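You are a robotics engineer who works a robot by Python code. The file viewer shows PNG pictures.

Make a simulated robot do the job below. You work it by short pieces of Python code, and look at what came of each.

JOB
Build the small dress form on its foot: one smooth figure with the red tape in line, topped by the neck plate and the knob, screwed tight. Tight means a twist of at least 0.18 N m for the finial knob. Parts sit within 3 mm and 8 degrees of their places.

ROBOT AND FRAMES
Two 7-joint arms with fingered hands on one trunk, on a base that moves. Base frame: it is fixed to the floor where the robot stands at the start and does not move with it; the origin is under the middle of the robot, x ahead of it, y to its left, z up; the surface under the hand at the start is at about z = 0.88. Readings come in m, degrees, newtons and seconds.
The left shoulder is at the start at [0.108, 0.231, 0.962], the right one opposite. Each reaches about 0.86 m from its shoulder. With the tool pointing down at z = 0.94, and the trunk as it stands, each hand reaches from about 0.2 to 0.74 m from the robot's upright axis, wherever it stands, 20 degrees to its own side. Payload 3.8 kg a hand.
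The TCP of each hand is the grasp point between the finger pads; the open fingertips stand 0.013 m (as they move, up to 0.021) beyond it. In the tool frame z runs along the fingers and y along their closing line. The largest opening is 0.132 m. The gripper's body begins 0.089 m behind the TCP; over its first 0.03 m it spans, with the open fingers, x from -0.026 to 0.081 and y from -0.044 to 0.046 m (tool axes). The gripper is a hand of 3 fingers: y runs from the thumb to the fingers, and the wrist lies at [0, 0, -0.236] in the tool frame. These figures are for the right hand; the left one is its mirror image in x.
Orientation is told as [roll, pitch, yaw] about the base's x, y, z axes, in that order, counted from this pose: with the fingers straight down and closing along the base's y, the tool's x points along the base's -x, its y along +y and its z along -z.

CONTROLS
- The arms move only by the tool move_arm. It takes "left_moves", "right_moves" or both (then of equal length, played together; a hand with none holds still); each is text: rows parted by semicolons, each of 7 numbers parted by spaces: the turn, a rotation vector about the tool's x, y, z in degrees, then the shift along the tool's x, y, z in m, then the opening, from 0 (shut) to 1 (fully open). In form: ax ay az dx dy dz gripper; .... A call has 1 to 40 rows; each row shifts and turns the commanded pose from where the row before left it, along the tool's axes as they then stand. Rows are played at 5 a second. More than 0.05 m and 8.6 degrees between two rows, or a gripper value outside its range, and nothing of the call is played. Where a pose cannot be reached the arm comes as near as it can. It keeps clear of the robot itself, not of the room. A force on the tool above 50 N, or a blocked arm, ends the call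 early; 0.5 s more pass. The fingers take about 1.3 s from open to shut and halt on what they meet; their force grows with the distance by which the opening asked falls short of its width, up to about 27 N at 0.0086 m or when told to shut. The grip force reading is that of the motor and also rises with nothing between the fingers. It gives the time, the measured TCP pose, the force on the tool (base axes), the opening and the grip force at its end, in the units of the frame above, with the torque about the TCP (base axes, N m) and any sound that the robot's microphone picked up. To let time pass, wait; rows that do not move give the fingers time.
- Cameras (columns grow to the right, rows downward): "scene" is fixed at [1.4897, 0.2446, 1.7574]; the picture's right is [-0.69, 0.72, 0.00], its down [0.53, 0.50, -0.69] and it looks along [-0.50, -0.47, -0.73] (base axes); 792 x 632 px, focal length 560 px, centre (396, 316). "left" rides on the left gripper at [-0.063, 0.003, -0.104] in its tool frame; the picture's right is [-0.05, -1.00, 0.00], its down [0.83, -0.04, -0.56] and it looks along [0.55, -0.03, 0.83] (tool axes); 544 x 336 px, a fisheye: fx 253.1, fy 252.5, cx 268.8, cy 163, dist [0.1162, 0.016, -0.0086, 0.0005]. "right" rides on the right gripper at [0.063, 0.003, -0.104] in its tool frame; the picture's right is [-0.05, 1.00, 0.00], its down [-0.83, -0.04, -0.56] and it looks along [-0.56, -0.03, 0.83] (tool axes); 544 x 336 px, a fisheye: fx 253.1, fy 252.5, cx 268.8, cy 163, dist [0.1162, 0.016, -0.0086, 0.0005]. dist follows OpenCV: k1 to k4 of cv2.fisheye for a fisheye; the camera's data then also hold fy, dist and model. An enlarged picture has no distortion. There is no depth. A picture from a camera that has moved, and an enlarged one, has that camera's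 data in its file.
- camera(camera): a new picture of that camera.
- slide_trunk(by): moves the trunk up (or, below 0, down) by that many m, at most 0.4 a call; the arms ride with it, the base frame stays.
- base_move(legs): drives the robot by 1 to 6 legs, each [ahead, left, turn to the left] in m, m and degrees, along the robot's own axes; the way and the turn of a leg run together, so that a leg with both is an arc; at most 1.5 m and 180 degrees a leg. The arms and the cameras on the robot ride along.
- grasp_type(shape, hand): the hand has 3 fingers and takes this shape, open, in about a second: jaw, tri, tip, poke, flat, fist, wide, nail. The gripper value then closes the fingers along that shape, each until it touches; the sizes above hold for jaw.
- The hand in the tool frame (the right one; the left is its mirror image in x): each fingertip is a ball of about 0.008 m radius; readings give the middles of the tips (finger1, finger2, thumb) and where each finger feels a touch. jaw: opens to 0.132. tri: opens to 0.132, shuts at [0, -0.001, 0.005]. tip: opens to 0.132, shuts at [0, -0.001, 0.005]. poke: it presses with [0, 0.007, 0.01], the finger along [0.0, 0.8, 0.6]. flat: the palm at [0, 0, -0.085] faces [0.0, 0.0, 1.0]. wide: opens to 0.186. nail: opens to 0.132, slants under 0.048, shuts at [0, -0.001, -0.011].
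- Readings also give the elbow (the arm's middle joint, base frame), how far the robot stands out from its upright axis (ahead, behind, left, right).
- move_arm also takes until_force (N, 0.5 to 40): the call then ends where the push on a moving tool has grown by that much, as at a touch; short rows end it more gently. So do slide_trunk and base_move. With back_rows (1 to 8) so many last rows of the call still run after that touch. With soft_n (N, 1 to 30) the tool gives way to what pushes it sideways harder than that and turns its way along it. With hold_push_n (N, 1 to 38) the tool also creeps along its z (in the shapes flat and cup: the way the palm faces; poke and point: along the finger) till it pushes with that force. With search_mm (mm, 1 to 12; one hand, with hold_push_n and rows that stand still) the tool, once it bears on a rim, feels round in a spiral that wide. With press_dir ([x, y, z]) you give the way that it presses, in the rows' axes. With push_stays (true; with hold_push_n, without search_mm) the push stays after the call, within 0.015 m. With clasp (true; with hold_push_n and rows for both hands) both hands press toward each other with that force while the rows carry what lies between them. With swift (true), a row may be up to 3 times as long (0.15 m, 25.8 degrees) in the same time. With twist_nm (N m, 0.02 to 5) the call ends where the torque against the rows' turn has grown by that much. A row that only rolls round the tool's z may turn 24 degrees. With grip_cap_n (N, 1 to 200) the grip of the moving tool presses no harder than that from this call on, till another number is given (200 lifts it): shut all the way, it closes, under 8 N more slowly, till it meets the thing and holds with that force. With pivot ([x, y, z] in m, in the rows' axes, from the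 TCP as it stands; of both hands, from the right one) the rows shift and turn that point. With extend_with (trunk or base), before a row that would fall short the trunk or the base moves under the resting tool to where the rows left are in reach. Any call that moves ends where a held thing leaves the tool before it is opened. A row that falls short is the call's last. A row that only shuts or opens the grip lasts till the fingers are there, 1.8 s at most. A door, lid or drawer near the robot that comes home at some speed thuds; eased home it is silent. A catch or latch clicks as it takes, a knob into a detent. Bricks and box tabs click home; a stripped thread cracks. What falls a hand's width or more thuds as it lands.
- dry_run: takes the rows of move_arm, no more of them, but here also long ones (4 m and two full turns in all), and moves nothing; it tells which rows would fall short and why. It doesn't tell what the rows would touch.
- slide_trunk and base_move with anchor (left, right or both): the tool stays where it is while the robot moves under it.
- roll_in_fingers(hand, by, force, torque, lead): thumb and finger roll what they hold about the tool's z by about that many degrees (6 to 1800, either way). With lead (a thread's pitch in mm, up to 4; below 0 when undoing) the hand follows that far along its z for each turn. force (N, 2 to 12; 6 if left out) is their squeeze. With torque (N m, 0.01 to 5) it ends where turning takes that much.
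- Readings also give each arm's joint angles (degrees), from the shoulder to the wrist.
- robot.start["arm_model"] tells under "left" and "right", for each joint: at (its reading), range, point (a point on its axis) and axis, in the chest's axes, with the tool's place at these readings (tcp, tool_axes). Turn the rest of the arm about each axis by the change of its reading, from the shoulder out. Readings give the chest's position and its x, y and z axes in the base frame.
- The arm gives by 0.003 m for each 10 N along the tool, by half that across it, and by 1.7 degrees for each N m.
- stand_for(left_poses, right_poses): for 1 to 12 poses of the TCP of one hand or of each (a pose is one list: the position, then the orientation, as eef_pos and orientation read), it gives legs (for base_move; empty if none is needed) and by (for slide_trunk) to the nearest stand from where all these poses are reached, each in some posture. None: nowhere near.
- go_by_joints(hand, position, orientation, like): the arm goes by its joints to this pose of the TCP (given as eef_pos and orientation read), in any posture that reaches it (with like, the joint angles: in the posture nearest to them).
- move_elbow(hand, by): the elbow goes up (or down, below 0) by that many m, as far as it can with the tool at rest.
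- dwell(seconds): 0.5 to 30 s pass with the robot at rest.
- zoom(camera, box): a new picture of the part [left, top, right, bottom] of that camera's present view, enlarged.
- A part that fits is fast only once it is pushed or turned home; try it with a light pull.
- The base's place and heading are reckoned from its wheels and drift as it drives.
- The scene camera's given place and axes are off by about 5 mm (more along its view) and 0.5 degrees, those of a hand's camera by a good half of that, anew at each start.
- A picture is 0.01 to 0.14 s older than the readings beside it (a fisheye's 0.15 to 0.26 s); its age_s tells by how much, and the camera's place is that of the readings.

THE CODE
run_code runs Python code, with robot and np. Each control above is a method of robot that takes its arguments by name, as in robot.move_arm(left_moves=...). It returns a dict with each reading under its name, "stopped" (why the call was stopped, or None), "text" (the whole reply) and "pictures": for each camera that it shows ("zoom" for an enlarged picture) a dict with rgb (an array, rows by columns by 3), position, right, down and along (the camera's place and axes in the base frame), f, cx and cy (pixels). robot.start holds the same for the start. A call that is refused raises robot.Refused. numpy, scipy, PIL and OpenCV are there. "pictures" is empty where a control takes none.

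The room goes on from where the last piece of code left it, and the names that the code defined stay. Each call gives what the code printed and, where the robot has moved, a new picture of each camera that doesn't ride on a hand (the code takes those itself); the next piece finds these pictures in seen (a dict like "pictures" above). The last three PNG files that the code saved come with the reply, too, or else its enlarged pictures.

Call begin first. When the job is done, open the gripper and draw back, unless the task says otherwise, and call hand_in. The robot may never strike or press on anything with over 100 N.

Request:
begin()

```text
The code runs in /workdir/runs/start0.
t: 0.0
left_eef_pos: [0.4316, 0.0825, 1.0821]
left_orientation: [0.0, 0.0, -0.1]
left_wrist_force: [0.2, 0.0, 0.5]
left_ft_torque: [0.01, 0.02, -0.02]
left_grip_width: 0.132
left_gripper_force: 0.0
left_shape: jaw
left_fingertips: [[-0.0116, 0.0732, 0.0047], [0.0129, 0.0739, 0.0047], [-0.0004, -0.0758, 0.0038]]
left_joint angles: [166.3, 56.3, -77.9, 83.3, -50.2, 115.2, -17.0]
left_elbow: [0.3352, 0.3262, 1.1745]
right_eef_pos: [0.4107, -0.2967, 1.0545]
right_orientation: [0.0, 0.0, 0.0]
right_wrist_force: [0.7, -0.6, 0.1]
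right_ft_torque: [-0.02, -0.03, -0.01]
right_grip_width: 0.132
right_gripper_force: 0.1
right_shape: jaw
right_fingertips: [[0.0119, 0.0749, 0.005], [-0.0125, 0.0737, 0.0046], [-0.0001, -0.075, 0.0041]]
right_joint angles: [36.7, 146.7, 23.3, 88.9, -34.6, 104.1, 118.6]
right_elbow: [0.1567, -0.4152, 1.1939]
trunk travel left (down, up): [-0.24, 0.242]
robot x, y, heading: [0.0022, -0.0008, 0.0]
stands out: [0.519, 0.299, 0.396, 0.496]
chest position: [0.0671, -0.0008, 0.9459]
chest axes: [[0.8101, 0.0, -0.5863], [0.0, 1.0, 0.0], [0.5863, 0.0, 0.8101]]
at 0 s; pictures: scene
```

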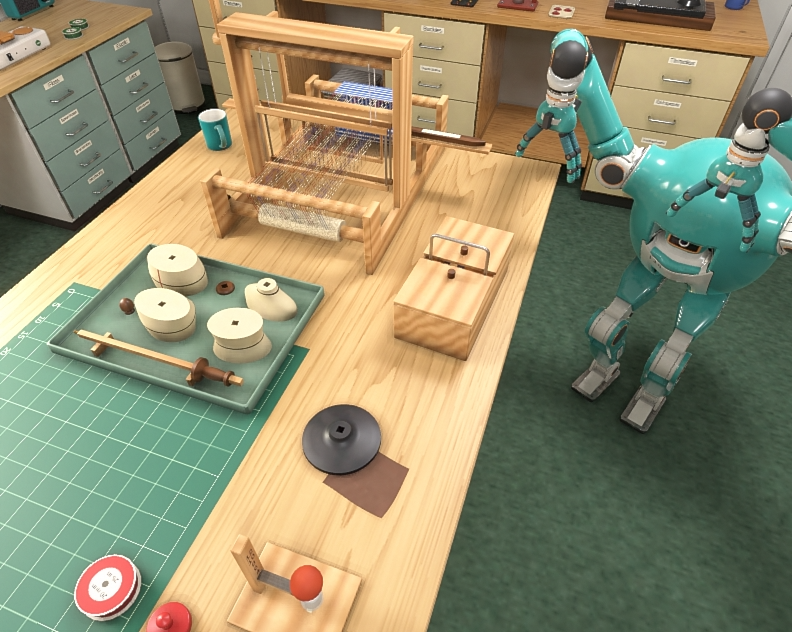

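```python
from PIL import Image
print(robot.start.keys())
print(robot.start['pictures'].keys())
def save(p,name):
    Image.fromarray(np.asarray(p['rgb']).astype(np.uint8)).save(name)
r=robot.zoom(camera='scene',box=[40,220,340,420]); save(r['pictures']['zoom'],'a.png')
print({k:v for k,v in r['pictures']['zoom'].items() if k!='rgb'}, r['pictures']['zoom']['rgb'].shape)
r=robot.zoom(camera='scene',box=[280,380,430,530]); save(r['pictures']['zoom'],'b.png')
print(robot.start['arm_model'])
```

```text
dict_keys(['stopped', 'text', 't', 'left_eef_pos', 'left_orientation', 'left_wrist_force', 'left_ft_torque', 'left_grip_width', 'left_gripper_force', 'left_shape', 'left_fingertips', 'left_joint angles', 'left_elbow', 'right_eef_pos', 'right_orientation', 'right_wrist_force', 'right_ft_torque', 'right_grip_width', 'right_gripper_force', 'right_shape', 'right_fingertips', 'right_joint angles', 'right_elbow', 'trunk travel left (down, up)', 'robot x, y, heading', 'stands out', 'chest position', 'chest axes', 'pictures', 'arm_model'])
dict_keys(['scene', 'right', 'left'])
{'position': array([1.4897, 0.2446, 1.7574]), 'right': array([-0.6911,  0.7228,  0.    ]), 'down': array([ 0.5253,  0.5022, -0.6869]), 'along': array([-0.4965, -0.4747, -0.7268]), 'f': 1478.7, 'cx': 939.8, 'cy': 305.4, 'age_s': 0.103} (632, 792, 3)
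{'left': {'at': [166.25, 56.33, -77.85, 83.26, -50.18, 115.16, -16.99], 'range': [[-66.0, 170.0], [-23.0, 147.0], [-147.0, 147.0], [2.0, 144.0], [-164.0, 164.0], [-115.0, 115.0], [-172.0, 172.0]], 'point': [[0.02, 0.1739, 0.0], [0.0248, 0.231, 0.0384], [0.0427, 0.2678, 0.1261], [0.0826, 0.3266, 0.3423], [0.0848, 0.2585, 0.4152], [0.0776, 0.0835, 0.5164], [0.1099, 0.0834, 0.4719]], 'axis': [[0.0, -0.9553, -0.2955], [-0.9713, -0.0702, 0.2271], [-0.1843, -0.3805, -0.9062], [0.9812, -0.1254, -0.1469], [0.0357, 0.8652, -0.5001], [0.7741, 0.2926, 0.5614], [-0.5873, 0.0006, 0.8094]], 'slides': [False, False, False, False, False, False, False], 'tcp': [0.2164, 0.0833, 0.3251], 'tool_axes': [[-0.8094, -0.0004, -0.5873], [0.0, 1.0, -0.0007], [0.5873, -0.0006, -0.8094]]}, 'right': {'at': [36.73, 146.68, 23.3, 88.93, -34.64, 104.11, 118.6], 'range': [[-66.0, 170.0], [-23.0, 147.0], [-147.0, 147.0], [2.0, 144.0], [-164.0, 164.0], [-115.0, 115.0], [-172.0, 172.0]], 'point': [[0.02, -0.1739, 0.0], [0.0322, -0.2417, 0.0039], [-0.0046, -0.2985, 0.073], [-0.074, -0.4168, 0.2546], [-0.0336, -0.3902, 0.3418], [0.077, -0.2964, 0.4829], [0.1093, -0.2963, 0.4384]], 'axis': [[0.0, -0.9553, 0.2955], [-0.8014, -0.1767, -0.5714], [-0.3803, -0.5867, 0.715], [-0.741, 0.6559, 0.1441], [0.5463, 0.4639, 0.6974], [-0.3877, 0.8781, -0.2805], [0.587, 0.0005, -0.8096]], 'slides': [False, False, False, False, False, False, False], 'tcp': [0.2157, -0.2962, 0.2916], 'tool_axes': [[-0.8096, 0.0003, -0.587], [-0.0001, 1.0, 0.0006], [0.587, 0.0005, -0.8096]]}}
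at 0 s; pictures: a.png, b.png
```

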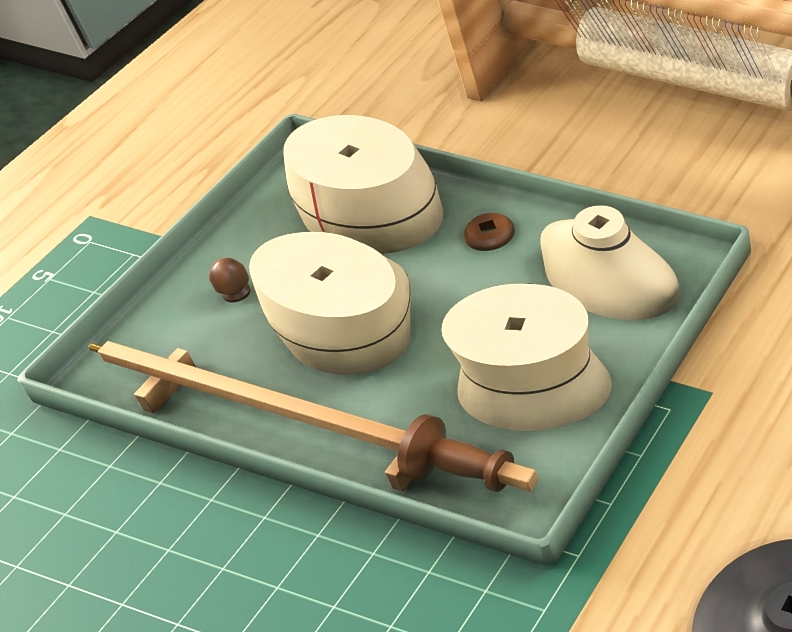

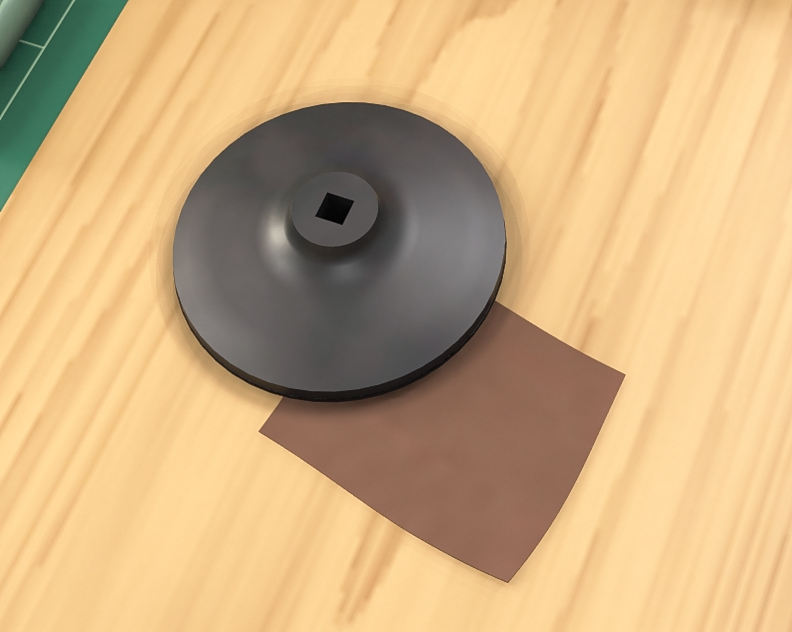

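```python
import cv2
def ray(p,u,v):
    if 'dist' in p and p.get('model','') :
        K=np.array([[p['f'],0,p['cx']],[0,p.get('fy',p['f']),p['cy']],[0,0,1.]])
        xy=cv2.fisheye.undistortPoints(np.array([[[u,v]]],float),K,np.array(p['dist'],float))[0,0]
    else:
        xy=[(u-p['cx'])/p['f'],(v-p['cy'])/p.get('fy',p['f'])]
    d=np.array(p['right'])*xy[0]+np.array(p['down'])*xy[1]+np.array(p['along'])
    return np.array(p['position']),d/np.linalg.norm(d)
def onz(p,u,v,z):
    o,d=ray(p,u,v); return o+d*(z-o[2])/d[2]
S=robot.start['pictures']['scene']
print({k:v for k,v in robot.start['pictures']['left'].items() if k!='rgb'})
for n,(u,v) in dict(foot=(341,440),A=(178,275),B=(166,322),C=(240,345),D=(271,305),plate=(225,288),knob=(128,310),tip=(75,332),ten=(242,382),tr1=(48,348),tr2=(250,411),tr3=(324,290),tr4=(150,247),te1=(558,165),te2=(428,630),box1=(395,338),box2=(466,361)).items():
    print(n,onz(S,u,v,0.88).round(3))
save(robot.start['pictures']['left'],'l.png');save(robot.start['pictures']['right'],'r.png')
r=robot.zoom(camera='scene',box=[110,230,240,350]); save(r['pictures']['zoom'],'a.png')
```

```text
{'position': array([0.4942, 0.0865, 1.1864]), 'right': array([ 5.300e-02, -9.986e-01, -2.000e-04]), 'down': array([-0.8315, -0.0443,  0.5538]), 'along': array([-0.5531, -0.0292, -0.8326]), 'f': 253.1, 'cx': 268.8, 'cy': 163.0, 'fy': 252.5, 'dist': array([ 0.1162,  0.016 , -0.0086,  0.0005]), 'model': 'fisheye', 'age_s': 0.237}
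foot [ 1.178 -0.189  0.88 ]
A [ 1.145 -0.784  0.88 ]
B [ 1.242 -0.671  0.88 ]
C [ 1.171 -0.503  0.88 ]
D [ 1.056 -0.55   0.88 ]
plate [ 1.095 -0.668  0.88 ]
knob [ 1.281 -0.763  0.88 ]
tip [ 1.389 -0.783  0.88 ]
ten [ 1.224 -0.423  0.88 ]
tr1 [ 1.447 -0.781  0.88 ]
tr2 [ 1.253 -0.357  0.88 ]
tr3 [ 0.944 -0.502  0.88 ]
tr4 [ 1.138 -0.922  0.88 ]
te1 [ 0.132 -0.405  0.88 ]
te2 [1.299 0.125 0.88 ]
box1 [ 0.937 -0.286  0.88 ]
box2 [ 0.883 -0.141  0.88 ]
at 0 s; pictures: l.png, r.png, a.png
```

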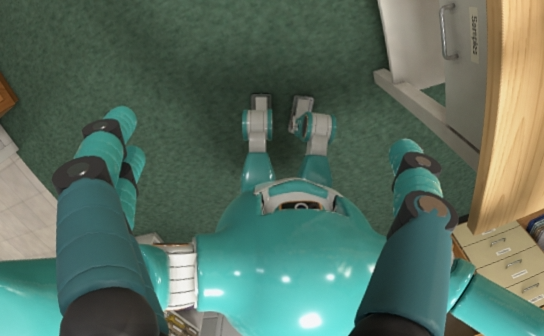

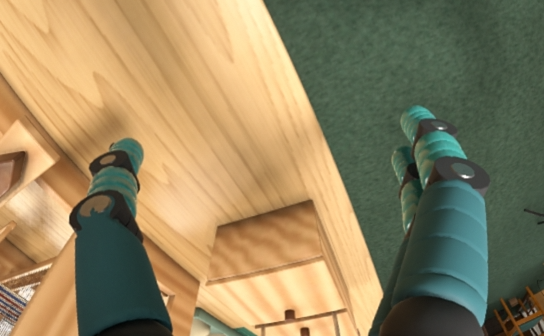

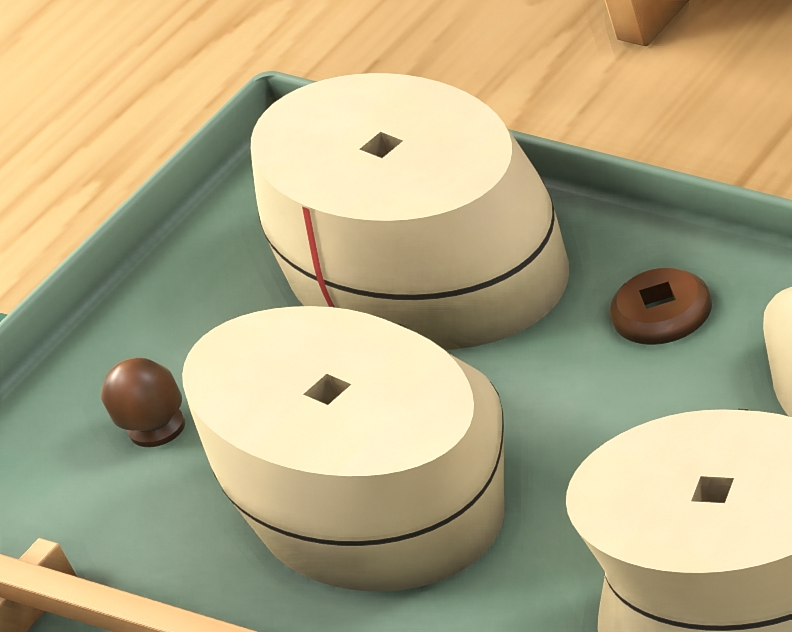

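```python
e1=onz(S,558,165,.88);e2=onz(S,428,630,.88)
tdir=(e2-e1)/np.linalg.norm(e2-e1); ndir=np.array([tdir[1],-tdir[0],0])
print(np.degrees(np.arctan2(tdir[1],tdir[0])))
def TT(p): return np.array([(p-e1)@ndir,(p-e1)@tdir,p[2]]).round(3)
for n,(u,v,z) in dict(far1=(0,305,.88),far2=(200,135,.88),foot=(341,430,.92),A=(172,257,.945),B=(163,304,.945),C=(235,323,.945),D=(267,284,.95),plate=(225,287,.89),knob=(127,305,.91),tip=(75,332,.91),ten=(242,382,.91),tr1=(48,348,.9),tr2=(250,411,.9),tr3=(324,290,.9),tr4=(150,247,.9),box1=(395,338,.88),box2=(466,361,.88),loom=(370,275,.88),loom2=(222,238,.88),cab=(75,225,0),cab2=(180,140,0),bin=(190,115,0),thing=(240,600,.88),reel=(108,588,.89)).items():
    p=onz(S,u,v,z);print(n,p.round(3),TT(p))
print('robot',TT(np.zeros(3)),'cam',TT(S['position']))
for n,p in dict(knob=[1.285,-0.73,.91],A=[1.17,-.74,.92],C=[1.18,-.49,.92]).items():
    r=robot.stand_for(right_poses=[p+[0,0,-65]]); print(n,r['text'] if isinstance(r,dict) else r)
```

```text
24.418557398694478
far1 [ 1.467 -0.98   0.88 ] [1.075 0.978 0.88 ]
far2 [ 0.752 -1.302  0.88 ] [1.073 0.194 0.88 ]
foot [ 1.179 -0.184  0.92 ] [0.231 1.044 0.92 ]
A [ 1.148 -0.769  0.945] [0.751 0.774 0.945]
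B [ 1.238 -0.652  0.945] [0.682 0.905 0.945]
C [ 1.168 -0.502  0.945] [0.517 0.903 0.945]
D [ 1.058 -0.542  0.95 ] [0.508 0.787 0.95 ]
plate [ 1.097 -0.661  0.89 ] [0.632 0.773 0.89 ]
knob [ 1.282 -0.743  0.91 ] [0.783 0.907 0.91 ]
tip [ 1.393 -0.748  0.91 ] [0.834 1.006 0.91 ]
ten [ 1.233 -0.4    0.91 ] [0.45  1.005 0.91 ]
tr1 [ 1.448 -0.757  0.9  ] [0.865 1.053 0.9  ]
tr2 [ 1.259 -0.343  0.9  ] [0.409 1.051 0.9  ]
tr3 [ 0.957 -0.484  0.9  ] [0.413 0.718 0.9  ]
tr4 [ 1.146 -0.896  0.9  ] [0.866 0.72  0.9  ]
box1 [ 0.937 -0.286  0.88 ] [0.225 0.782 0.88 ]
box2 [ 0.883 -0.141  0.88 ] [0.07  0.793 0.88 ]
loom [ 0.838 -0.462  0.88 ] [0.344 0.619 0.88 ]
loom2 [ 0.996 -0.825  0.88 ] [0.739 0.613 0.88 ]
cab [ 0.959 -2.528  0.   ] [ 2.275 -0.125  0.   ]
cab2 [ 0.131 -2.89   0.   ] [ 2.262 -1.028  0.   ]
bin [-0.087 -3.124  0.   ] [ 2.386 -1.323  0.   ]
thing [ 1.459 -0.099  0.88 ] [0.27  1.335 0.88 ]
reel [ 1.583 -0.248  0.89 ] [0.457 1.386 0.89 ]
robot [-0.423  0.047  0.   ] cam [-0.03   1.505  1.757]
knob legs: None
by: None
A legs: None
by: None
C legs: [[0.75, 0.075, 0.0]]
by: 0.2
at 0 s; pictures: scene
```

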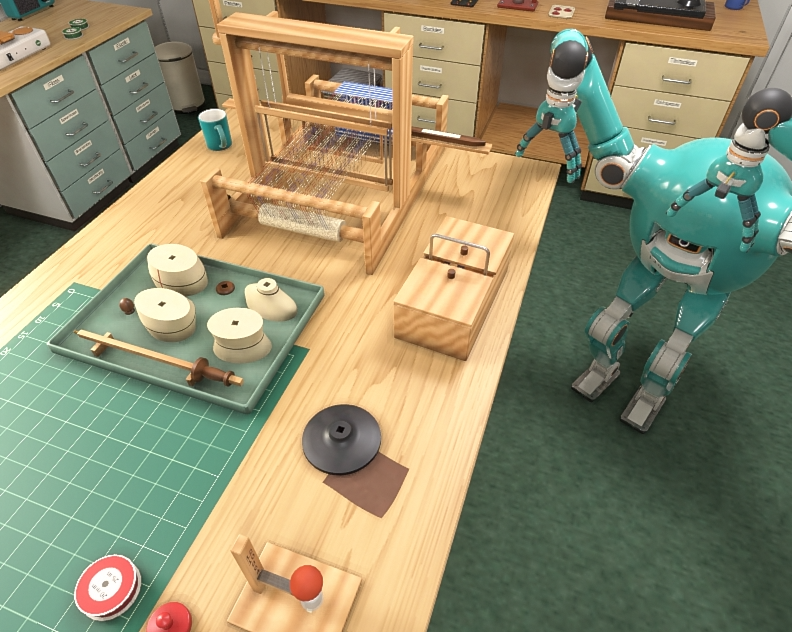

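```python
from scipy.spatial.transform import Rotation as Rot
R0=np.diag([-1.,1,-1])
def o2R(o): return Rot.from_euler('xyz',o,degrees=True).as_matrix()@R0
def R2o(R): return Rot.from_matrix(R@R0).as_euler('xyz',degrees=True)
last=robot.start
def upd(r):
    global last
    if 'left_eef_pos' in r: last=r
    return r
def pose(h,r=None):
    r=r or last
    return np.array(r[h+'_eef_pos'],float),o2R(r[h+'_orientation'])
def brief(r,hs=('left','right')):
    print('t',r['t'],'stopped',r['stopped'])
    for h in hs:
        print(' ',h,r[h+'_eef_pos'],r[h+'_orientation'],'F',r[h+'_wrist_force'],'T',r[h+'_ft_torque'],'w',r[h+'_grip_width'],'gf',r[h+'_gripper_force'],'q',r[h+'_joint angles'])
r=upd(robot.slide_trunk(by=0.2)); print(r['text'])
```

```text
t: 3.6
left_eef_pos: [0.432, 0.0842, 1.281]
left_orientation: [0.0, 0.1, -0.1]
left_wrist_force: [0.1, -0.2, 0.4]
left_ft_torque: [-0.01, 0.02, 0.0]
left_grip_width: 0.132
left_gripper_force: 0.1
left_shape: jaw
left_fingertips: [[-0.0116, 0.0732, 0.0047], [0.0129, 0.0739, 0.0047], [-0.0004, -0.0758, 0.0038]]
left_joint angles: [144.2, 50.1, -76.1, 72.7, -54.8, 115.3, -26.6]
left_elbow: [0.2933, 0.3064, 1.3773]
right_eef_pos: [0.4117, -0.2971, 1.2551]
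right_orientation: [-0.1, 0.0, 0.0]
right_wrist_force: [0.1, 0.1, 0.2]
right_ft_torque: [0.04, -0.01, 0.0]
right_grip_width: 0.132
right_gripper_force: 0.1
right_shape: jaw
right_fingertips: [[0.0119, 0.0749, 0.005], [-0.0125, 0.0737, 0.0046], [-0.0001, -0.075, 0.0041]]
right_joint angles: [-2.2, 147.2, 41.4, 77.6, -38.6, 104.4, 115.6]
right_elbow: [0.1496, -0.402, 1.3951]
trunk travel left (down, up): [-0.44, 0.042]
robot x, y, heading: [0.0022, -0.0008, 0.0]
stands out: [0.519, 0.28, 0.375, 0.48]
chest position: [0.0163, 0.0007, 1.1422]
chest axes: [[0.9529, 0.0, -0.3032], [0.0, 1.0, 0.0], [0.3032, 0.0, 0.9529]]
at 4 s; pictures: scene
```

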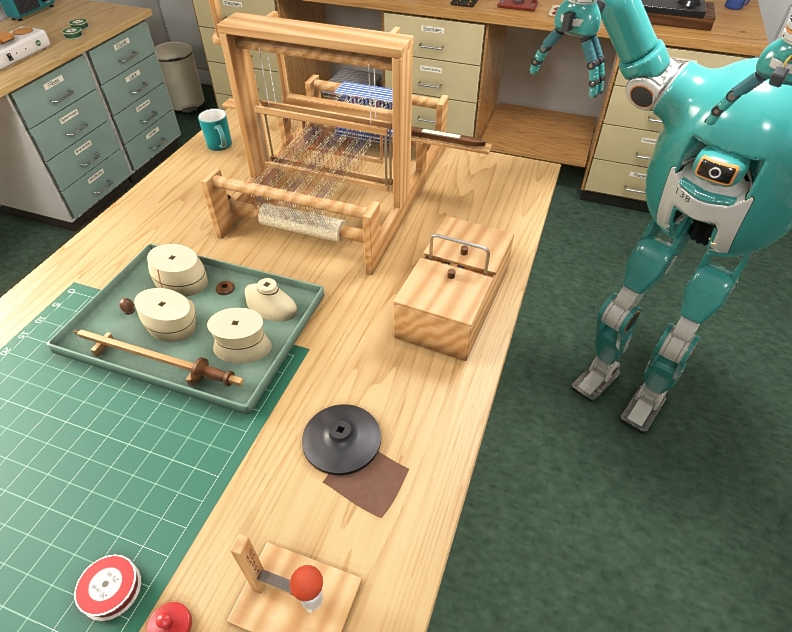

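```python
from scipy.optimize import least_squares
AM=robot.start['arm_model']
def fk_c(h,q,full=False):
    m=AM[h]; R=np.eye(3); t=np.zeros(3); pts=[]
    for i in range(7):
        a=np.array(m['axis'][i]);a=a/np.linalg.norm(a);p=np.array(m['point'][i])
        pts.append(R@p+t)
        th=np.radians(q[i]-m['at'][i]);K=np.array([[0,-a[2],a[1]],[a[2],0,-a[0]],[-a[1],a[0],0]])
        Ri=np.eye(3)+np.sin(th)*K+(1-np.cos(th))*K@K
        t=t+R@(p-Ri@p); R=R@Ri
    P=R@np.array(m['tcp'])+t; Rt=R@np.array(m['tool_axes']).T
    return (P,Rt,np.array(pts)) if full else (P,Rt)
def chest(r=None):
    r=r or last
    return np.array(r['chest position']),np.array(r['chest axes']).T
def fk(h,q,ch=None):
    c,Rc=ch or chest(); P,R,pts=fk_c(h,q,True); return c+Rc@P,Rc@R,(c+pts@Rc.T)
for h in ('left','right'):
    P,R,pts=fk(h,last[h+'_joint angles']); print(P,R2o(R),pts.round(3))
for n,(u,v,z) in dict(f1=(580,392,0.0),f2=(630,428,0),f1b=(615,365,0.0),f2b=(662,398,0),k1=(600,325,.45),k2=(655,365,.45)).items(): print(n,onz(S,u,v,z).round(3))
save(robot.camera(camera='left')['pictures']['left'],'l.png');save(robot.camera(camera='right')['pictures']['right'],'r.png')
```

```text
[0.43177422 0.08359758 1.28108747] [-0.02802544  0.03783154 -0.12861877] [[0.035 0.175 1.136]
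 [0.057 0.233 1.166]
 [0.127 0.263 1.227]
 [0.294 0.307 1.375]
 [0.35  0.247 1.431]
 [0.432 0.084 1.517]
 [0.432 0.084 1.462]]
[ 0.41195283 -0.29532207  1.2549951 ] [ 0.01530469 -0.09254338 -0.02311912] [[ 0.035 -0.173  1.136]
 [ 0.035 -0.242  1.136]
 [ 0.061 -0.295  1.213]
 [ 0.149 -0.401  1.394]
 [ 0.235 -0.38   1.441]
 [ 0.412 -0.295  1.491]
 [ 0.412 -0.295  1.436]]
f1 [ 0.092 -0.118  0.   ]
f2 [0.106 0.098 0.   ]
f1b [-0.12  -0.086  0.   ]
f2b [-0.099  0.122  0.   ]
k1 [ 0.179 -0.116  0.45 ]
k2 [0.21  0.084 0.45 ]
at 4 s; pictures: l.png, r.png
```

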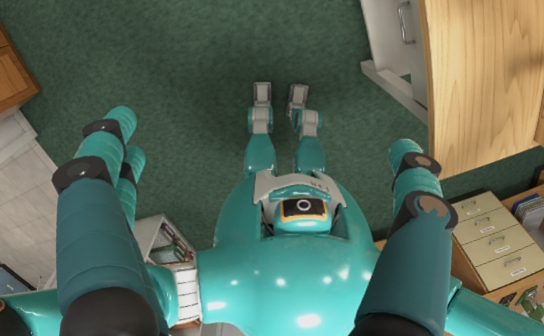

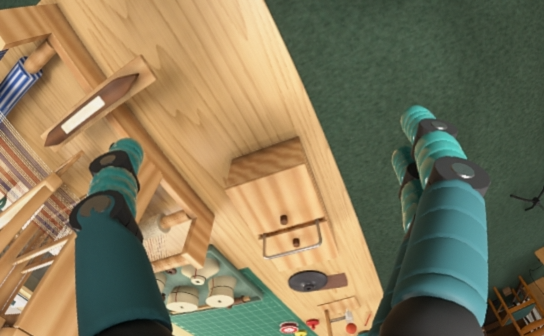

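```python
def ik(h,P,R,ch=None,q0=None,n=12,seed=0,margin=4):
    c,Rc=ch or chest(); Pc=Rc.T@(np.array(P)-c); Rr=Rc.T@R
    rg=np.array(AM[h]['range']); lo=rg[:,0]+margin; hi=rg[:,1]-margin; mid=rg.mean(1); span=rg[:,1]-rg[:,0]
    rng=np.random.default_rng(seed); sols=[]
    def res(q,ref):
        p,r=fk_c(h,q); return np.r_[(p-Pc)*10,Rot.from_matrix(r@Rr.T).as_rotvec(),0.01*(q-ref)/span]
    for i in range(n):
        s=np.clip(np.array(q0,float),lo+.01,hi-.01) if (i==0 and q0 is not None) else lo+(hi-lo)*rng.random(7)
        o=least_squares(res,s,bounds=(lo,hi),args=(s if (i==0 and q0 is not None) else mid,),x_scale=50,max_nfev=60)
        e=res(o.x,mid)
        sols.append((np.linalg.norm(e[:3])/10,np.degrees(np.linalg.norm(e[3:6])),o.x))
    return sols
def best(sols,h,k=4):
    rg=np.array(AM[h]['range'])
    ok=[s for s in sols if s[0]<0.002 and s[1]<1]
    if not ok:
        s=min(sols,key=lambda s:s[0]*10+np.radians(s[1])); return [('FAIL',round(s[0],3),round(s[1],1),s[2].round(0))]
    ok.sort(key=lambda s:np.sum(((s[2]-rg.mean(1))/(rg[:,1]-rg[:,0]))**2)); out=[]
    for s in ok:
        if all(np.abs(s[2]-o).max()>20 for o in out): out.append(s[2].round(0))
    return out[:k]
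GR={'left':1.0,'right':1.0}
def rows_to(P0,Ra,P1,Rb,g0,g1=None,step=0.03,astep=7.0,n=None):
    g1=g0 if g1 is None else g1
    rv=Rot.from_matrix(Ra.T@Rb).as_rotvec(); P0=np.array(P0,float);P1=np.array(P1,float)
    n=n or max(1,int(np.ceil(max(np.linalg.norm(P1-P0)/step,np.degrees(np.linalg.norm(rv))/astep))))
    rows=[];R=Ra.copy();dR=Rot.from_rotvec(rv/n).as_matrix()
    for i in range(n):
        d=R.T@((P1-P0)/n); rows.append(list(np.degrees(rv/n))+list(d)+[g0+(g1-g0)*(i+1)/n]); R=R@dR
    return rows
def fmt(rows): return '; '.join(' '.join('%.5f'%x for x in r) for r in rows)
def play(h,rows,**kw):
    r=None
    for i in range(0,len(rows),40):
        r=upd(robot.move_arm(**{h+'_moves':fmt(rows[i:i+40])},**kw))
        if r['stopped']: break
    return r
def goto(h,P=None,R=None,g=None,step=0.03,astep=7.0,quiet=False,**kw):
    P0,Ra=pose(h); P=P0 if P is None else np.array(P,float); R=Ra if R is None else R
    g1=GR[h] if g is None else g
    r=play(h,rows_to(P0,Ra,P,R,g1,g1,step,astep),**kw); GR[h]=g1
    if not quiet or r['stopped']: brief(r,(h,))
    return r
def dry(h,P,R):
    P0,Ra=pose(h); rows=rows_to(P0,Ra,P,R,GR[h],step=0.05,astep=8.5)
    return robot.dry_run(**{h+'_moves':fmt(rows[:40])})['text']
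def toolR(z,xhint):
    z=np.array(z,float);z/=np.linalg.norm(z);x=np.array(xhint,float);x=x-z*(x@z);x/=np.linalg.norm(x);return np.c_[x,np.cross(z,x),z]
def cam(h,name=None):
    p=robot.camera(camera=h)['pictures'][h]
    if name: save(p,name)
    return p
Rl=toolR([1,0,0.15],[0,0,1])
print(best(ik('right',[0.55,-0.25,1.45],Rl),'right'))
print(best(ik('left',[0.55,0.25,1.45],toolR([1,0,0.15],[0,0,-1])),'left'))
print(dry('left',[0.5,0.2,1.45],toolR([1,0,0.15],[0,0,-1])))
```

```text
[array([ 100.,   77.,  -26.,  119., -144.,   78.,  -34.]), array([103.,  79., -29., 119.,  37., -77., 149.]), array([  14.,  137.,   36.,  113., -136.,   46.,    5.]), array([  93.,   57.,   -6.,  118., -153.,   90.,  -52.])]
[array([ 101.,   77.,  -26.,  119., -144.,   78.,  -34.]), array([102.,  79., -29., 119.,  37., -77., 148.]), array([  14.,  137.,   36.,  113., -136.,   46.,    5.]), array([126.,  90., -62., 120.,  40., -67., 162.])]
every row is in reach
left fingertips at the last pose, as now bent (base frame): [[0.502, 0.274, 1.464], [0.505, 0.274, 1.44], [0.503, 0.125, 1.452]]
at 4 s; pictures: scene
```

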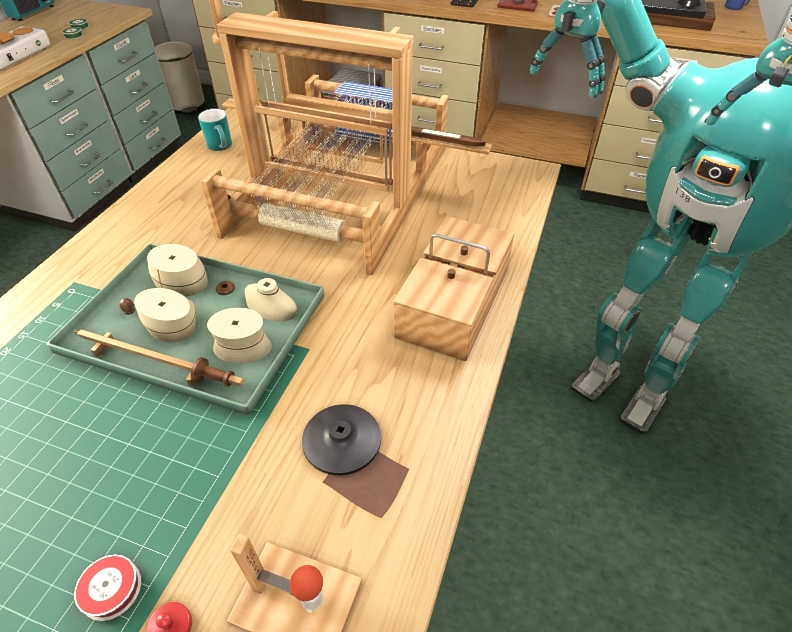

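```python
r=goto('left',[0.55,0.2,1.45],toolR([1,0,0.1],[0,0,-1]),step=0.04,astep=8)
p=cam('left','l.png')
r=goto('left',[0.55,0.05,1.5],toolR([0.8,-0.6,0.1],[0,0,-1]),step=0.04,astep=8)
p=cam('left','l2.png')
```

```text
t 6.5 stopped None
  left [0.5482, 0.1981, 1.4509] [-179.3, -84.2, 179.6] F [-0.3, -0.6, 0.3] T [-0.04, 0.01, -0.01] w 0.132 gf 0.0 q [143.5, 82.8, -80.0, 119.1, -137.9, 71.4, -11.3]
t 7.9 stopped None
  left [0.5516, 0.0498, 1.5001] [-178.6, -84.5, 141.6] F [-0.4, 0.0, 0.8] T [0.0, -0.01, -0.01] w 0.132 gf 0.1 q [140.0, 74.6, -74.5, 102.1, -115.4, 33.5, -31.3]
at 8 s; pictures: scene, l.png, l2.png
```

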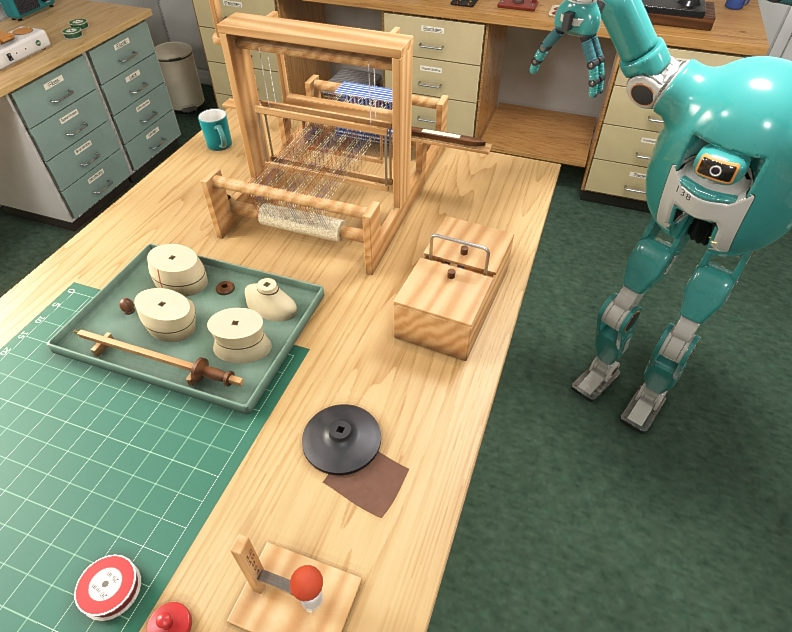

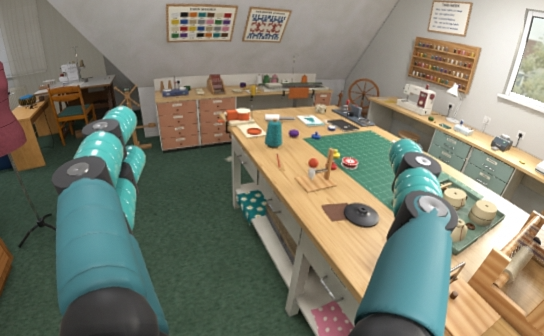

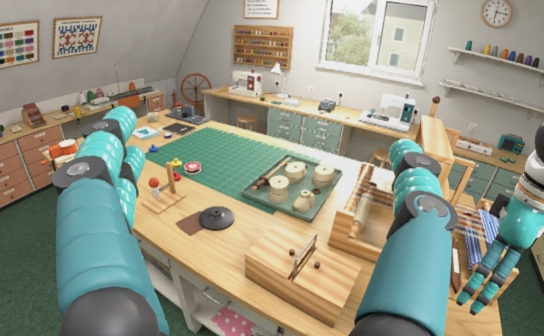

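```python
def T2B(X,Y,z=0): 
    p=e1+ndir*X+tdir*Y; p[2]=z; return p
H0=np.degrees(np.arctan2(ndir[1],ndir[0]))
tg=T2B(-0.42,1.08); print(tg,H0)
r=upd(robot.base_move(legs=[[float(tg[0]),float(tg[1]),0],[0,0,float(H0)]])); print(r['text'])
```

```text
[0.94191968 0.4238428  0.        ] -65.58144260130553
t: 15.9
left_eef_pos: [1.2247, -0.0707, 1.5001]
left_orientation: [-178.4, -84.4, 75.8]
left_wrist_force: [0.0, 0.3, 0.8]
left_ft_torque: [0.03, -0.01, 0.0]
left_grip_width: 0.132
left_gripper_force: 0.1
left_shape: jaw
left_fingertips: [[-0.0116, 0.0732, 0.0047], [0.0129, 0.0739, 0.0047], [-0.0004, -0.0758, 0.0038]]
left_joint angles: [140.0, 74.6, -74.5, 102.2, -115.6, 33.6, -31.1]
left_elbow: [1.4451, 0.3706, 1.3478]
right_eef_pos: [0.8504, -0.0843, 1.2558]
right_orientation: [0.0, -0.1, -65.9]
right_wrist_force: [-0.5, -0.5, 0.8]
right_ft_torque: [0.02, 0.0, 0.0]
right_grip_width: 0.132
right_gripper_force: 0.1
right_shape: jaw
right_fingertips: [[0.0119, 0.0749, 0.005], [-0.0125, 0.0737, 0.0046], [-0.0001, -0.075, 0.0041]]
right_joint angles: [-4.1, 146.7, 43.0, 77.9, -39.4, 104.2, 116.1]
right_elbow: [0.6451, 0.1125, 1.3979]
trunk travel left (down, up): [-0.441, 0.04]
robot x, y, heading: [0.9534, 0.4098, -65.9]
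stands out: [0.612, 0.28, 0.496, 0.483]
chest position: [0.9598, 0.3999, 1.1472]
chest axes: [[0.3901, -0.8734, -0.2917], [0.9131, 0.4078, 0.0002], [0.1188, -0.2664, 0.9565]]
at 16 s; pictures: scene
```

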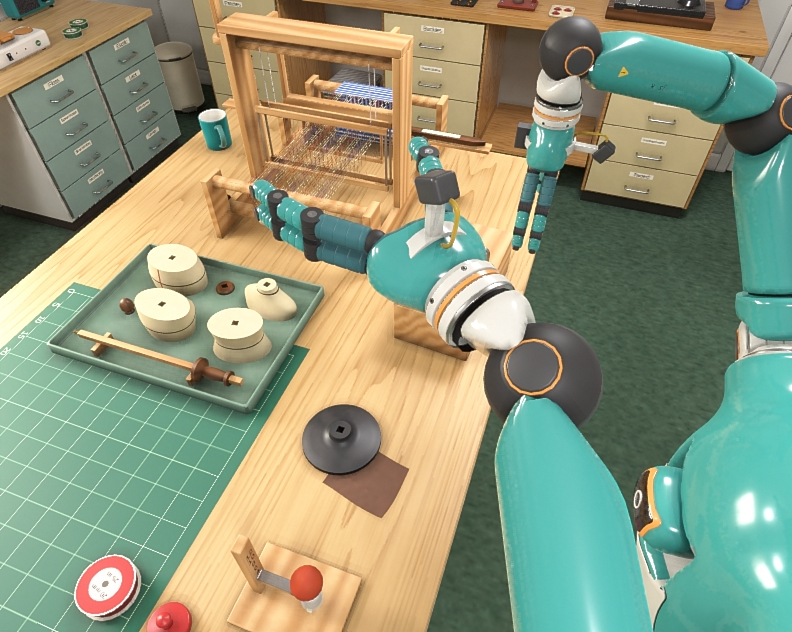

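```python
MT=np.c_[ndir,tdir,[0,0,1.]]
def TR(z,x): return toolR(MT@np.array(z,float),MT@np.array(x,float))
def TP(X,Y,z): return T2B(X,Y,z)
print(TT(np.array([*last['robot x, y, heading'][:2],0])))
Rd=TR([0.35,-0.1,-1],[-1,0,0])
print(dry('left',TP(0.1,1.25,1.25),Rd))
r=goto('left',TP(0.1,1.25,1.25),Rd,step=0.04,astep=8)
p=cam('left','l.png'); pL1=p
p=cam('right','r.png'); pR1=p
```

```text
[-0.402  1.085  0.   ]
every row is in reach
left fingertips at the last pose, as now bent (base frame): [[1.384, 0.04, 1.241], [1.374, 0.06, 1.233], [1.244, -0.011, 1.253]]
t 19.2 stopped None
  left [1.3114, 0.0204, 1.2502] [-5.9, -19.0, -63.7] F [0.6, 0.2, 0.5] T [0.01, -0.01, 0.03] w 0.132 gf 0.1 q [142.8, 69.1, -85.9, 90.2, -66.3, 92.9, -35.2]
at 19 s; pictures: scene, l.png, r.png
```

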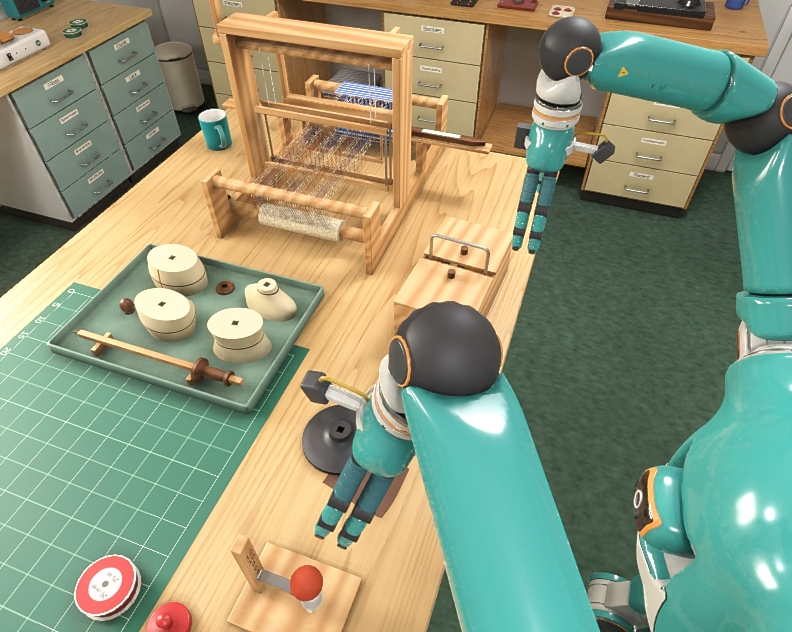

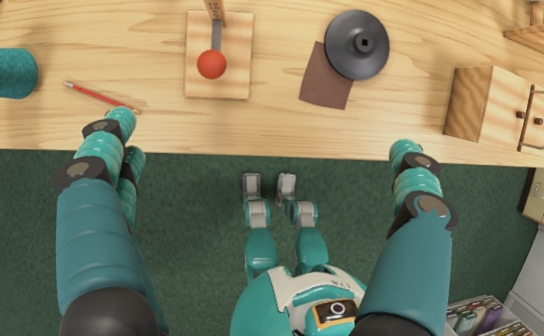

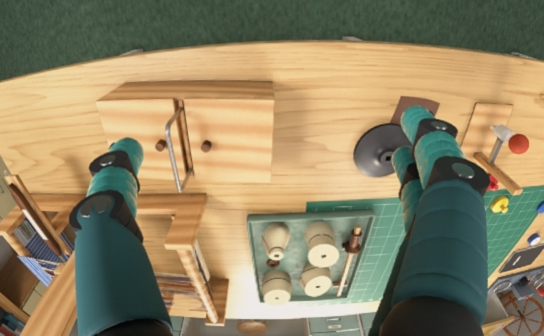

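```python
def tri(*obs):
    A=np.zeros((3,3));b=np.zeros(3);rs=[]
    for p,u,v in obs:
        o,d=ray(p,u,v);M=np.eye(3)-np.outer(d,d);A+=M;b+=M@o;rs.append((o,M))
    x=np.linalg.solve(A,b); return x,[round(float(np.linalg.norm(M@(x-o))),4) for o,M in rs]
def proj(p,P):
    P=np.atleast_2d(P)-np.array(p['position']); c=np.c_[P@np.array(p['right']),P@np.array(p['down']),P@np.array(p['along'])]
    if p.get('model')=='fisheye':
        r=np.hypot(c[:,0],c[:,1]);th=np.arctan2(r,c[:,2]);k=p['dist'];td=th*(1+k[0]*th**2+k[1]*th**4+k[2]*th**6+k[3]*th**8);s=td/np.maximum(r,1e-9)
        return np.c_[p['cx']+p['f']*c[:,0]*s,p['cy']+p['fy']*c[:,1]*s]
    return np.c_[p['cx']+p['f']*c[:,0]/c[:,2],p['cy']+p.get('fy',p['f'])*c[:,1]/c[:,2]]
S1=seen['scene']
for n,obs in dict(chestcam=[(S1,638,498),(pL1,337,310)],foothole=[(pL1,365,42),(pR1,388,158)],foothole2=[(pL1,365,42),(S,341,429)],ball=[(pL1,211,63),(pR1,518,143)],ball2=[(pL1,211,63),(S,306,581)],patch=[(pL1,299,99),(pR1,440,103)],patch2=[(pL1,344,110),(pR1,401,96)],knee=[(S1,592,590),(pL1,306,203)]).items():
    x,e=tri(*obs);print(n,TT(x),e)
for u,v in [(20,149),(200,153),(300,157),(500,165)]: print(TT(onz(pL1,u,v,.88)))
for u,v in [(200,45),(300,41),(450,47)]: print(TT(onz(pR1,u,v,.88)))
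```

```text
chestcam [-0.219  1.092  1.063] [0.0021, 0.0021]
foothole [0.243 1.037 0.913] [0.0005, 0.0005]
foothole2 [0.272 0.977 0.798] [0.0022, 0.0022]
ball [0.173 1.308 0.983] [0.0009, 0.0009]
ball2 [0.17  1.306 0.982] [0.0046, 0.0046]
patch [0.126 1.151 0.883] [0.0007, 0.0007]
patch2 [0.111 1.055 0.881] [0.0002, 0.0002]
knee [-0.309  0.965  0.399] [0.0076, 0.0076]
[0.02  1.751 0.88 ]
[0.015 1.339 0.88 ]
[0.011 1.139 0.88 ]
[0.002 0.541 0.88 ]
[-0.004  0.662  0.88 ]
[0.002 0.844 0.88 ]
[0.006 1.147 0.88 ]
at 19 s; pictures: none, as the robot has not moved
```

```python
r=upd(robot.base_move(legs=[[0.12,0,0]])); brief(r); print(r['robot x, y, heading'],TT(np.array([*last['robot x, y, heading'][:2],0])))
Rd=TR([0.85,-0.35,-0.35],[0,0,-1])
print(dry('left',TP(0.48,1.0,1.2),Rd))
```

```text
t 21.1 stopped None
  left [1.3629, -0.0863, 1.2513] [-5.9, -19.1, -63.7] F [0.2, -0.3, 0.3] T [0.01, 0.0, 0.03] w 0.132 gf 0.0 q [142.7, 69.1, -85.9, 90.2, -66.3, 92.9, -35.2]
  right [0.9041, -0.1945, 1.2551] [-0.1, -0.2, -65.7] F [0.1, 0.1, -0.6] T [-0.03, -0.02, -0.02] w 0.132 gf 0.0 q [-4.4, 146.8, 42.9, 78.0, -39.4, 104.1, 116.0]
[1.0049, 0.2998, -66.0] [-0.281  1.086  0.   ]
every row is in reach
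left fingertips at the last pose, as now bent (base frame): [[1.316, -0.436, 1.208], [1.316, -0.427, 1.186], [1.167, -0.436, 1.197]]
at 21 s; pictures: scene
```

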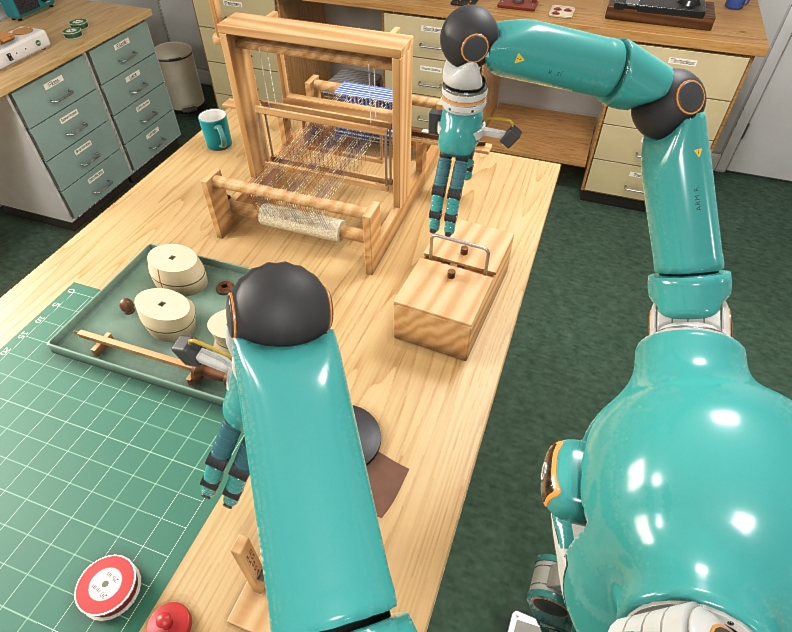

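```python
r=goto('left',TP(0.48,1.0,1.2),Rd,step=0.04,astep=8)
pL2=cam('left','l.png')
def zoomat(h,P,half,name=None,p=None):
    p=p or (S if h=='scene' else cam(h))
    u,v=proj(p,P)[0]; H,W=p['rgb'].shape[:2]; hw=half; hh=half*H/W
    l=int(np.clip(u-hw,0,W-2*hw)); t=int(np.clip(v-hh,0,H-2*hh))
    z=robot.zoom(camera=h,box=[l,t,int(l+2*hw),int(t+2*hh)])['pictures']['zoom']
    if name: save(z,name)
    return z
zL2=zoomat('left',TP(0.63,0.87,0.92),130,'z.png',pL2); print(zL2['rgb'].shape,{k:v for k,v in zL2.items() if k!='rgb'})
```

```text
t 23.7 stopped None
  left [1.2426, -0.4302, 1.2003] [-0.2, -69.2, -87.6] F [0.7, 0.0, -0.1] T [0.0, 0.01, 0.0] w 0.132 gf 0.1 q [127.0, 31.0, -91.6, 59.8, -119.1, 36.9, -29.2]
(544, 544, 3) {'position': array([ 1.2436, -0.3562,  1.2955]), 'right': array([-0.9971, -0.0592,  0.0492]), 'down': array([-0.0768,  0.8101, -0.5813]), 'along': array([-0.0055, -0.5834, -0.8121]), 'f': 481.0, 'cx': 201.2, 'cy': 260.5, 'age_s': 0.235}
at 24 s; pictures: scene, l.png, z.png
```

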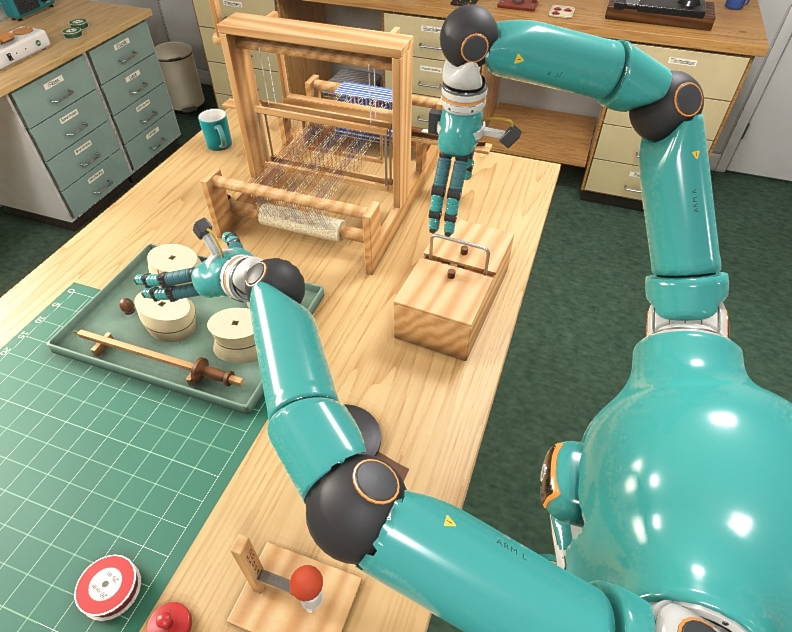

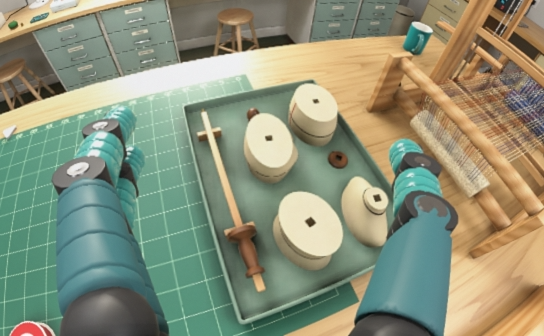

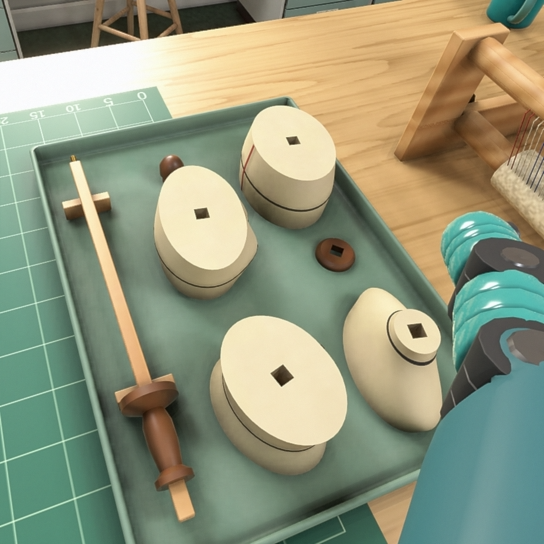

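```python
def onX(p,u,v,X):
    o,d=ray(p,u,v); s=(X-(o-e1)@ndir)/(d@ndir); return o+s*d
for u,v in [(407,57),(412,35),(404,205),(378,205),(370,275),(418,190)]: print((u,v),TT(onX(S,u,v,0.33)),TT(onz(S,u,v,.88)))
r=goto('left',TP(0.3,1.25,1.25),TR([0.85,-0.2,-0.4],[0,0,-1]),step=0.04,astep=8)
Rr=TR([0.75,0.05,-0.65],[0.25,-1,0.2])
print(best(ik('right',TP(0.47,0.76,1.12),Rr,q0=last['right_joint angles']),'right'))
print(dry('right',TP(0.47,0.76,1.12),Rr))
```

```text
(407, 57) [0.33  0.408 1.296] [ 0.655 -0.58   0.88 ]
(412, 35) [0.33  0.378 1.328] [ 0.705 -0.795  0.88 ]
(404, 205) [0.33  0.416 0.942] [0.357 0.333 0.88 ]
(378, 205) [0.33  0.59  1.059] [0.423 0.355 0.88 ]
(370, 275) [0.33  0.651 0.912] [0.344 0.619 0.88 ]
(418, 190) [0.33  0.3   0.912] [0.344 0.254 0.88 ]
t 25.8 stopped None
  left [1.3924, -0.1607, 1.2494] [-0.1, -65.2, -78.8] F [0.8, -1.0, 0.7] T [0.02, 0.03, 0.0] w 0.132 gf 0.0 q [136.1, 82.9, -91.2, 119.5, -115.9, 55.3, -20.9]
[array([  92.,   63.,  -46.,   70., -115.,   65.,    8.]), array([ 105.,   69.,  -73.,   71., -102.,   53.,   13.]), array([  81.,   43.,   -5.,   69., -143.,   83.,   -7.]), array([ 102.,   68.,  -66.,   71.,   75.,  -56., -168.])]
right hand would fall short: row 10, 12, 14 (row 10: joint 2 at its end (1 is at the shoulder); short by 0.018 m and 6.0 degrees; another posture of the arm reaches the last pose; with extend_with the robot looks for a place from which the rows are in reach)
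right fingertips at the last pose, as now bent (base frame): [[0.972, -0.498, 1.064], [0.99, -0.484, 1.059], [1.059, -0.555, 1.171]]
at 26 s; pictures: scene
```

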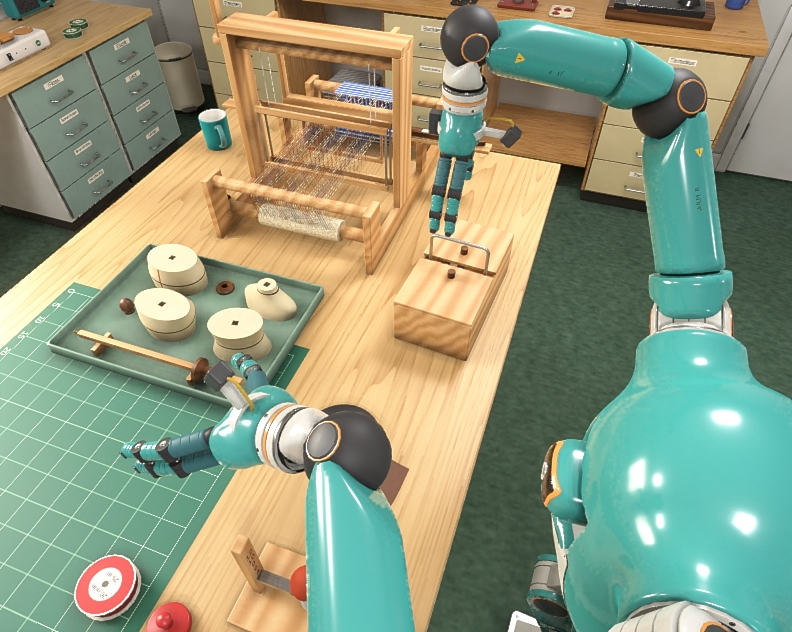

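```python
def gbj(h,P,R,like=None):
    kw={} if like is None else dict(like=[float(x) for x in like])
    r=upd(robot.go_by_joints(hand=h,position=[float(x) for x in P],orientation=[float(x) for x in R2o(R)],**kw)); brief(r,(h,)); return r
s=ik('right',TP(0.25,0.8,1.27),Rr,q0=[120,70,-75,95,-95,60,10],n=1); print(s)
r=gbj('right',TP(0.25,0.8,1.27),Rr,s[0][2])
r=goto('right',TP(0.48,0.74,1.14),Rr)
pR2=cam('right','r.png')
zR2=zoomat('right',TP(0.62,0.85,0.92),130,'z.png',pR2)
```

```text
[(np.float64(3.0765070530841914e-07), np.float64(0.00032491944890854197), array([125.62918219,  92.44567556, -68.087791  , 111.08684884,
       -92.26271722,  78.85890648,  31.94701569]))]
t 30.8 stopped None
  right [0.9633, -0.3032, 1.2702] [-48.1, 11.4, 38.0] F [-0.4, 0.2, 0.4] T [-0.02, -0.02, 0.01] w 0.132 gf 0.1 q [124.2, 92.2, -65.7, 111.0, -92.6, 80.0, 32.1]
t 33.3 stopped None
  right [1.006, -0.5336, 1.141] [-48.1, 11.2, 38.0] F [-0.1, 0.2, 0.1] T [-0.03, 0.0, 0.0] w 0.132 gf 0.1 q [106.1, 67.9, -70.1, 64.9, -99.2, 55.8, 6.7]
at 33 s; pictures: scene, r.png, z.png
```

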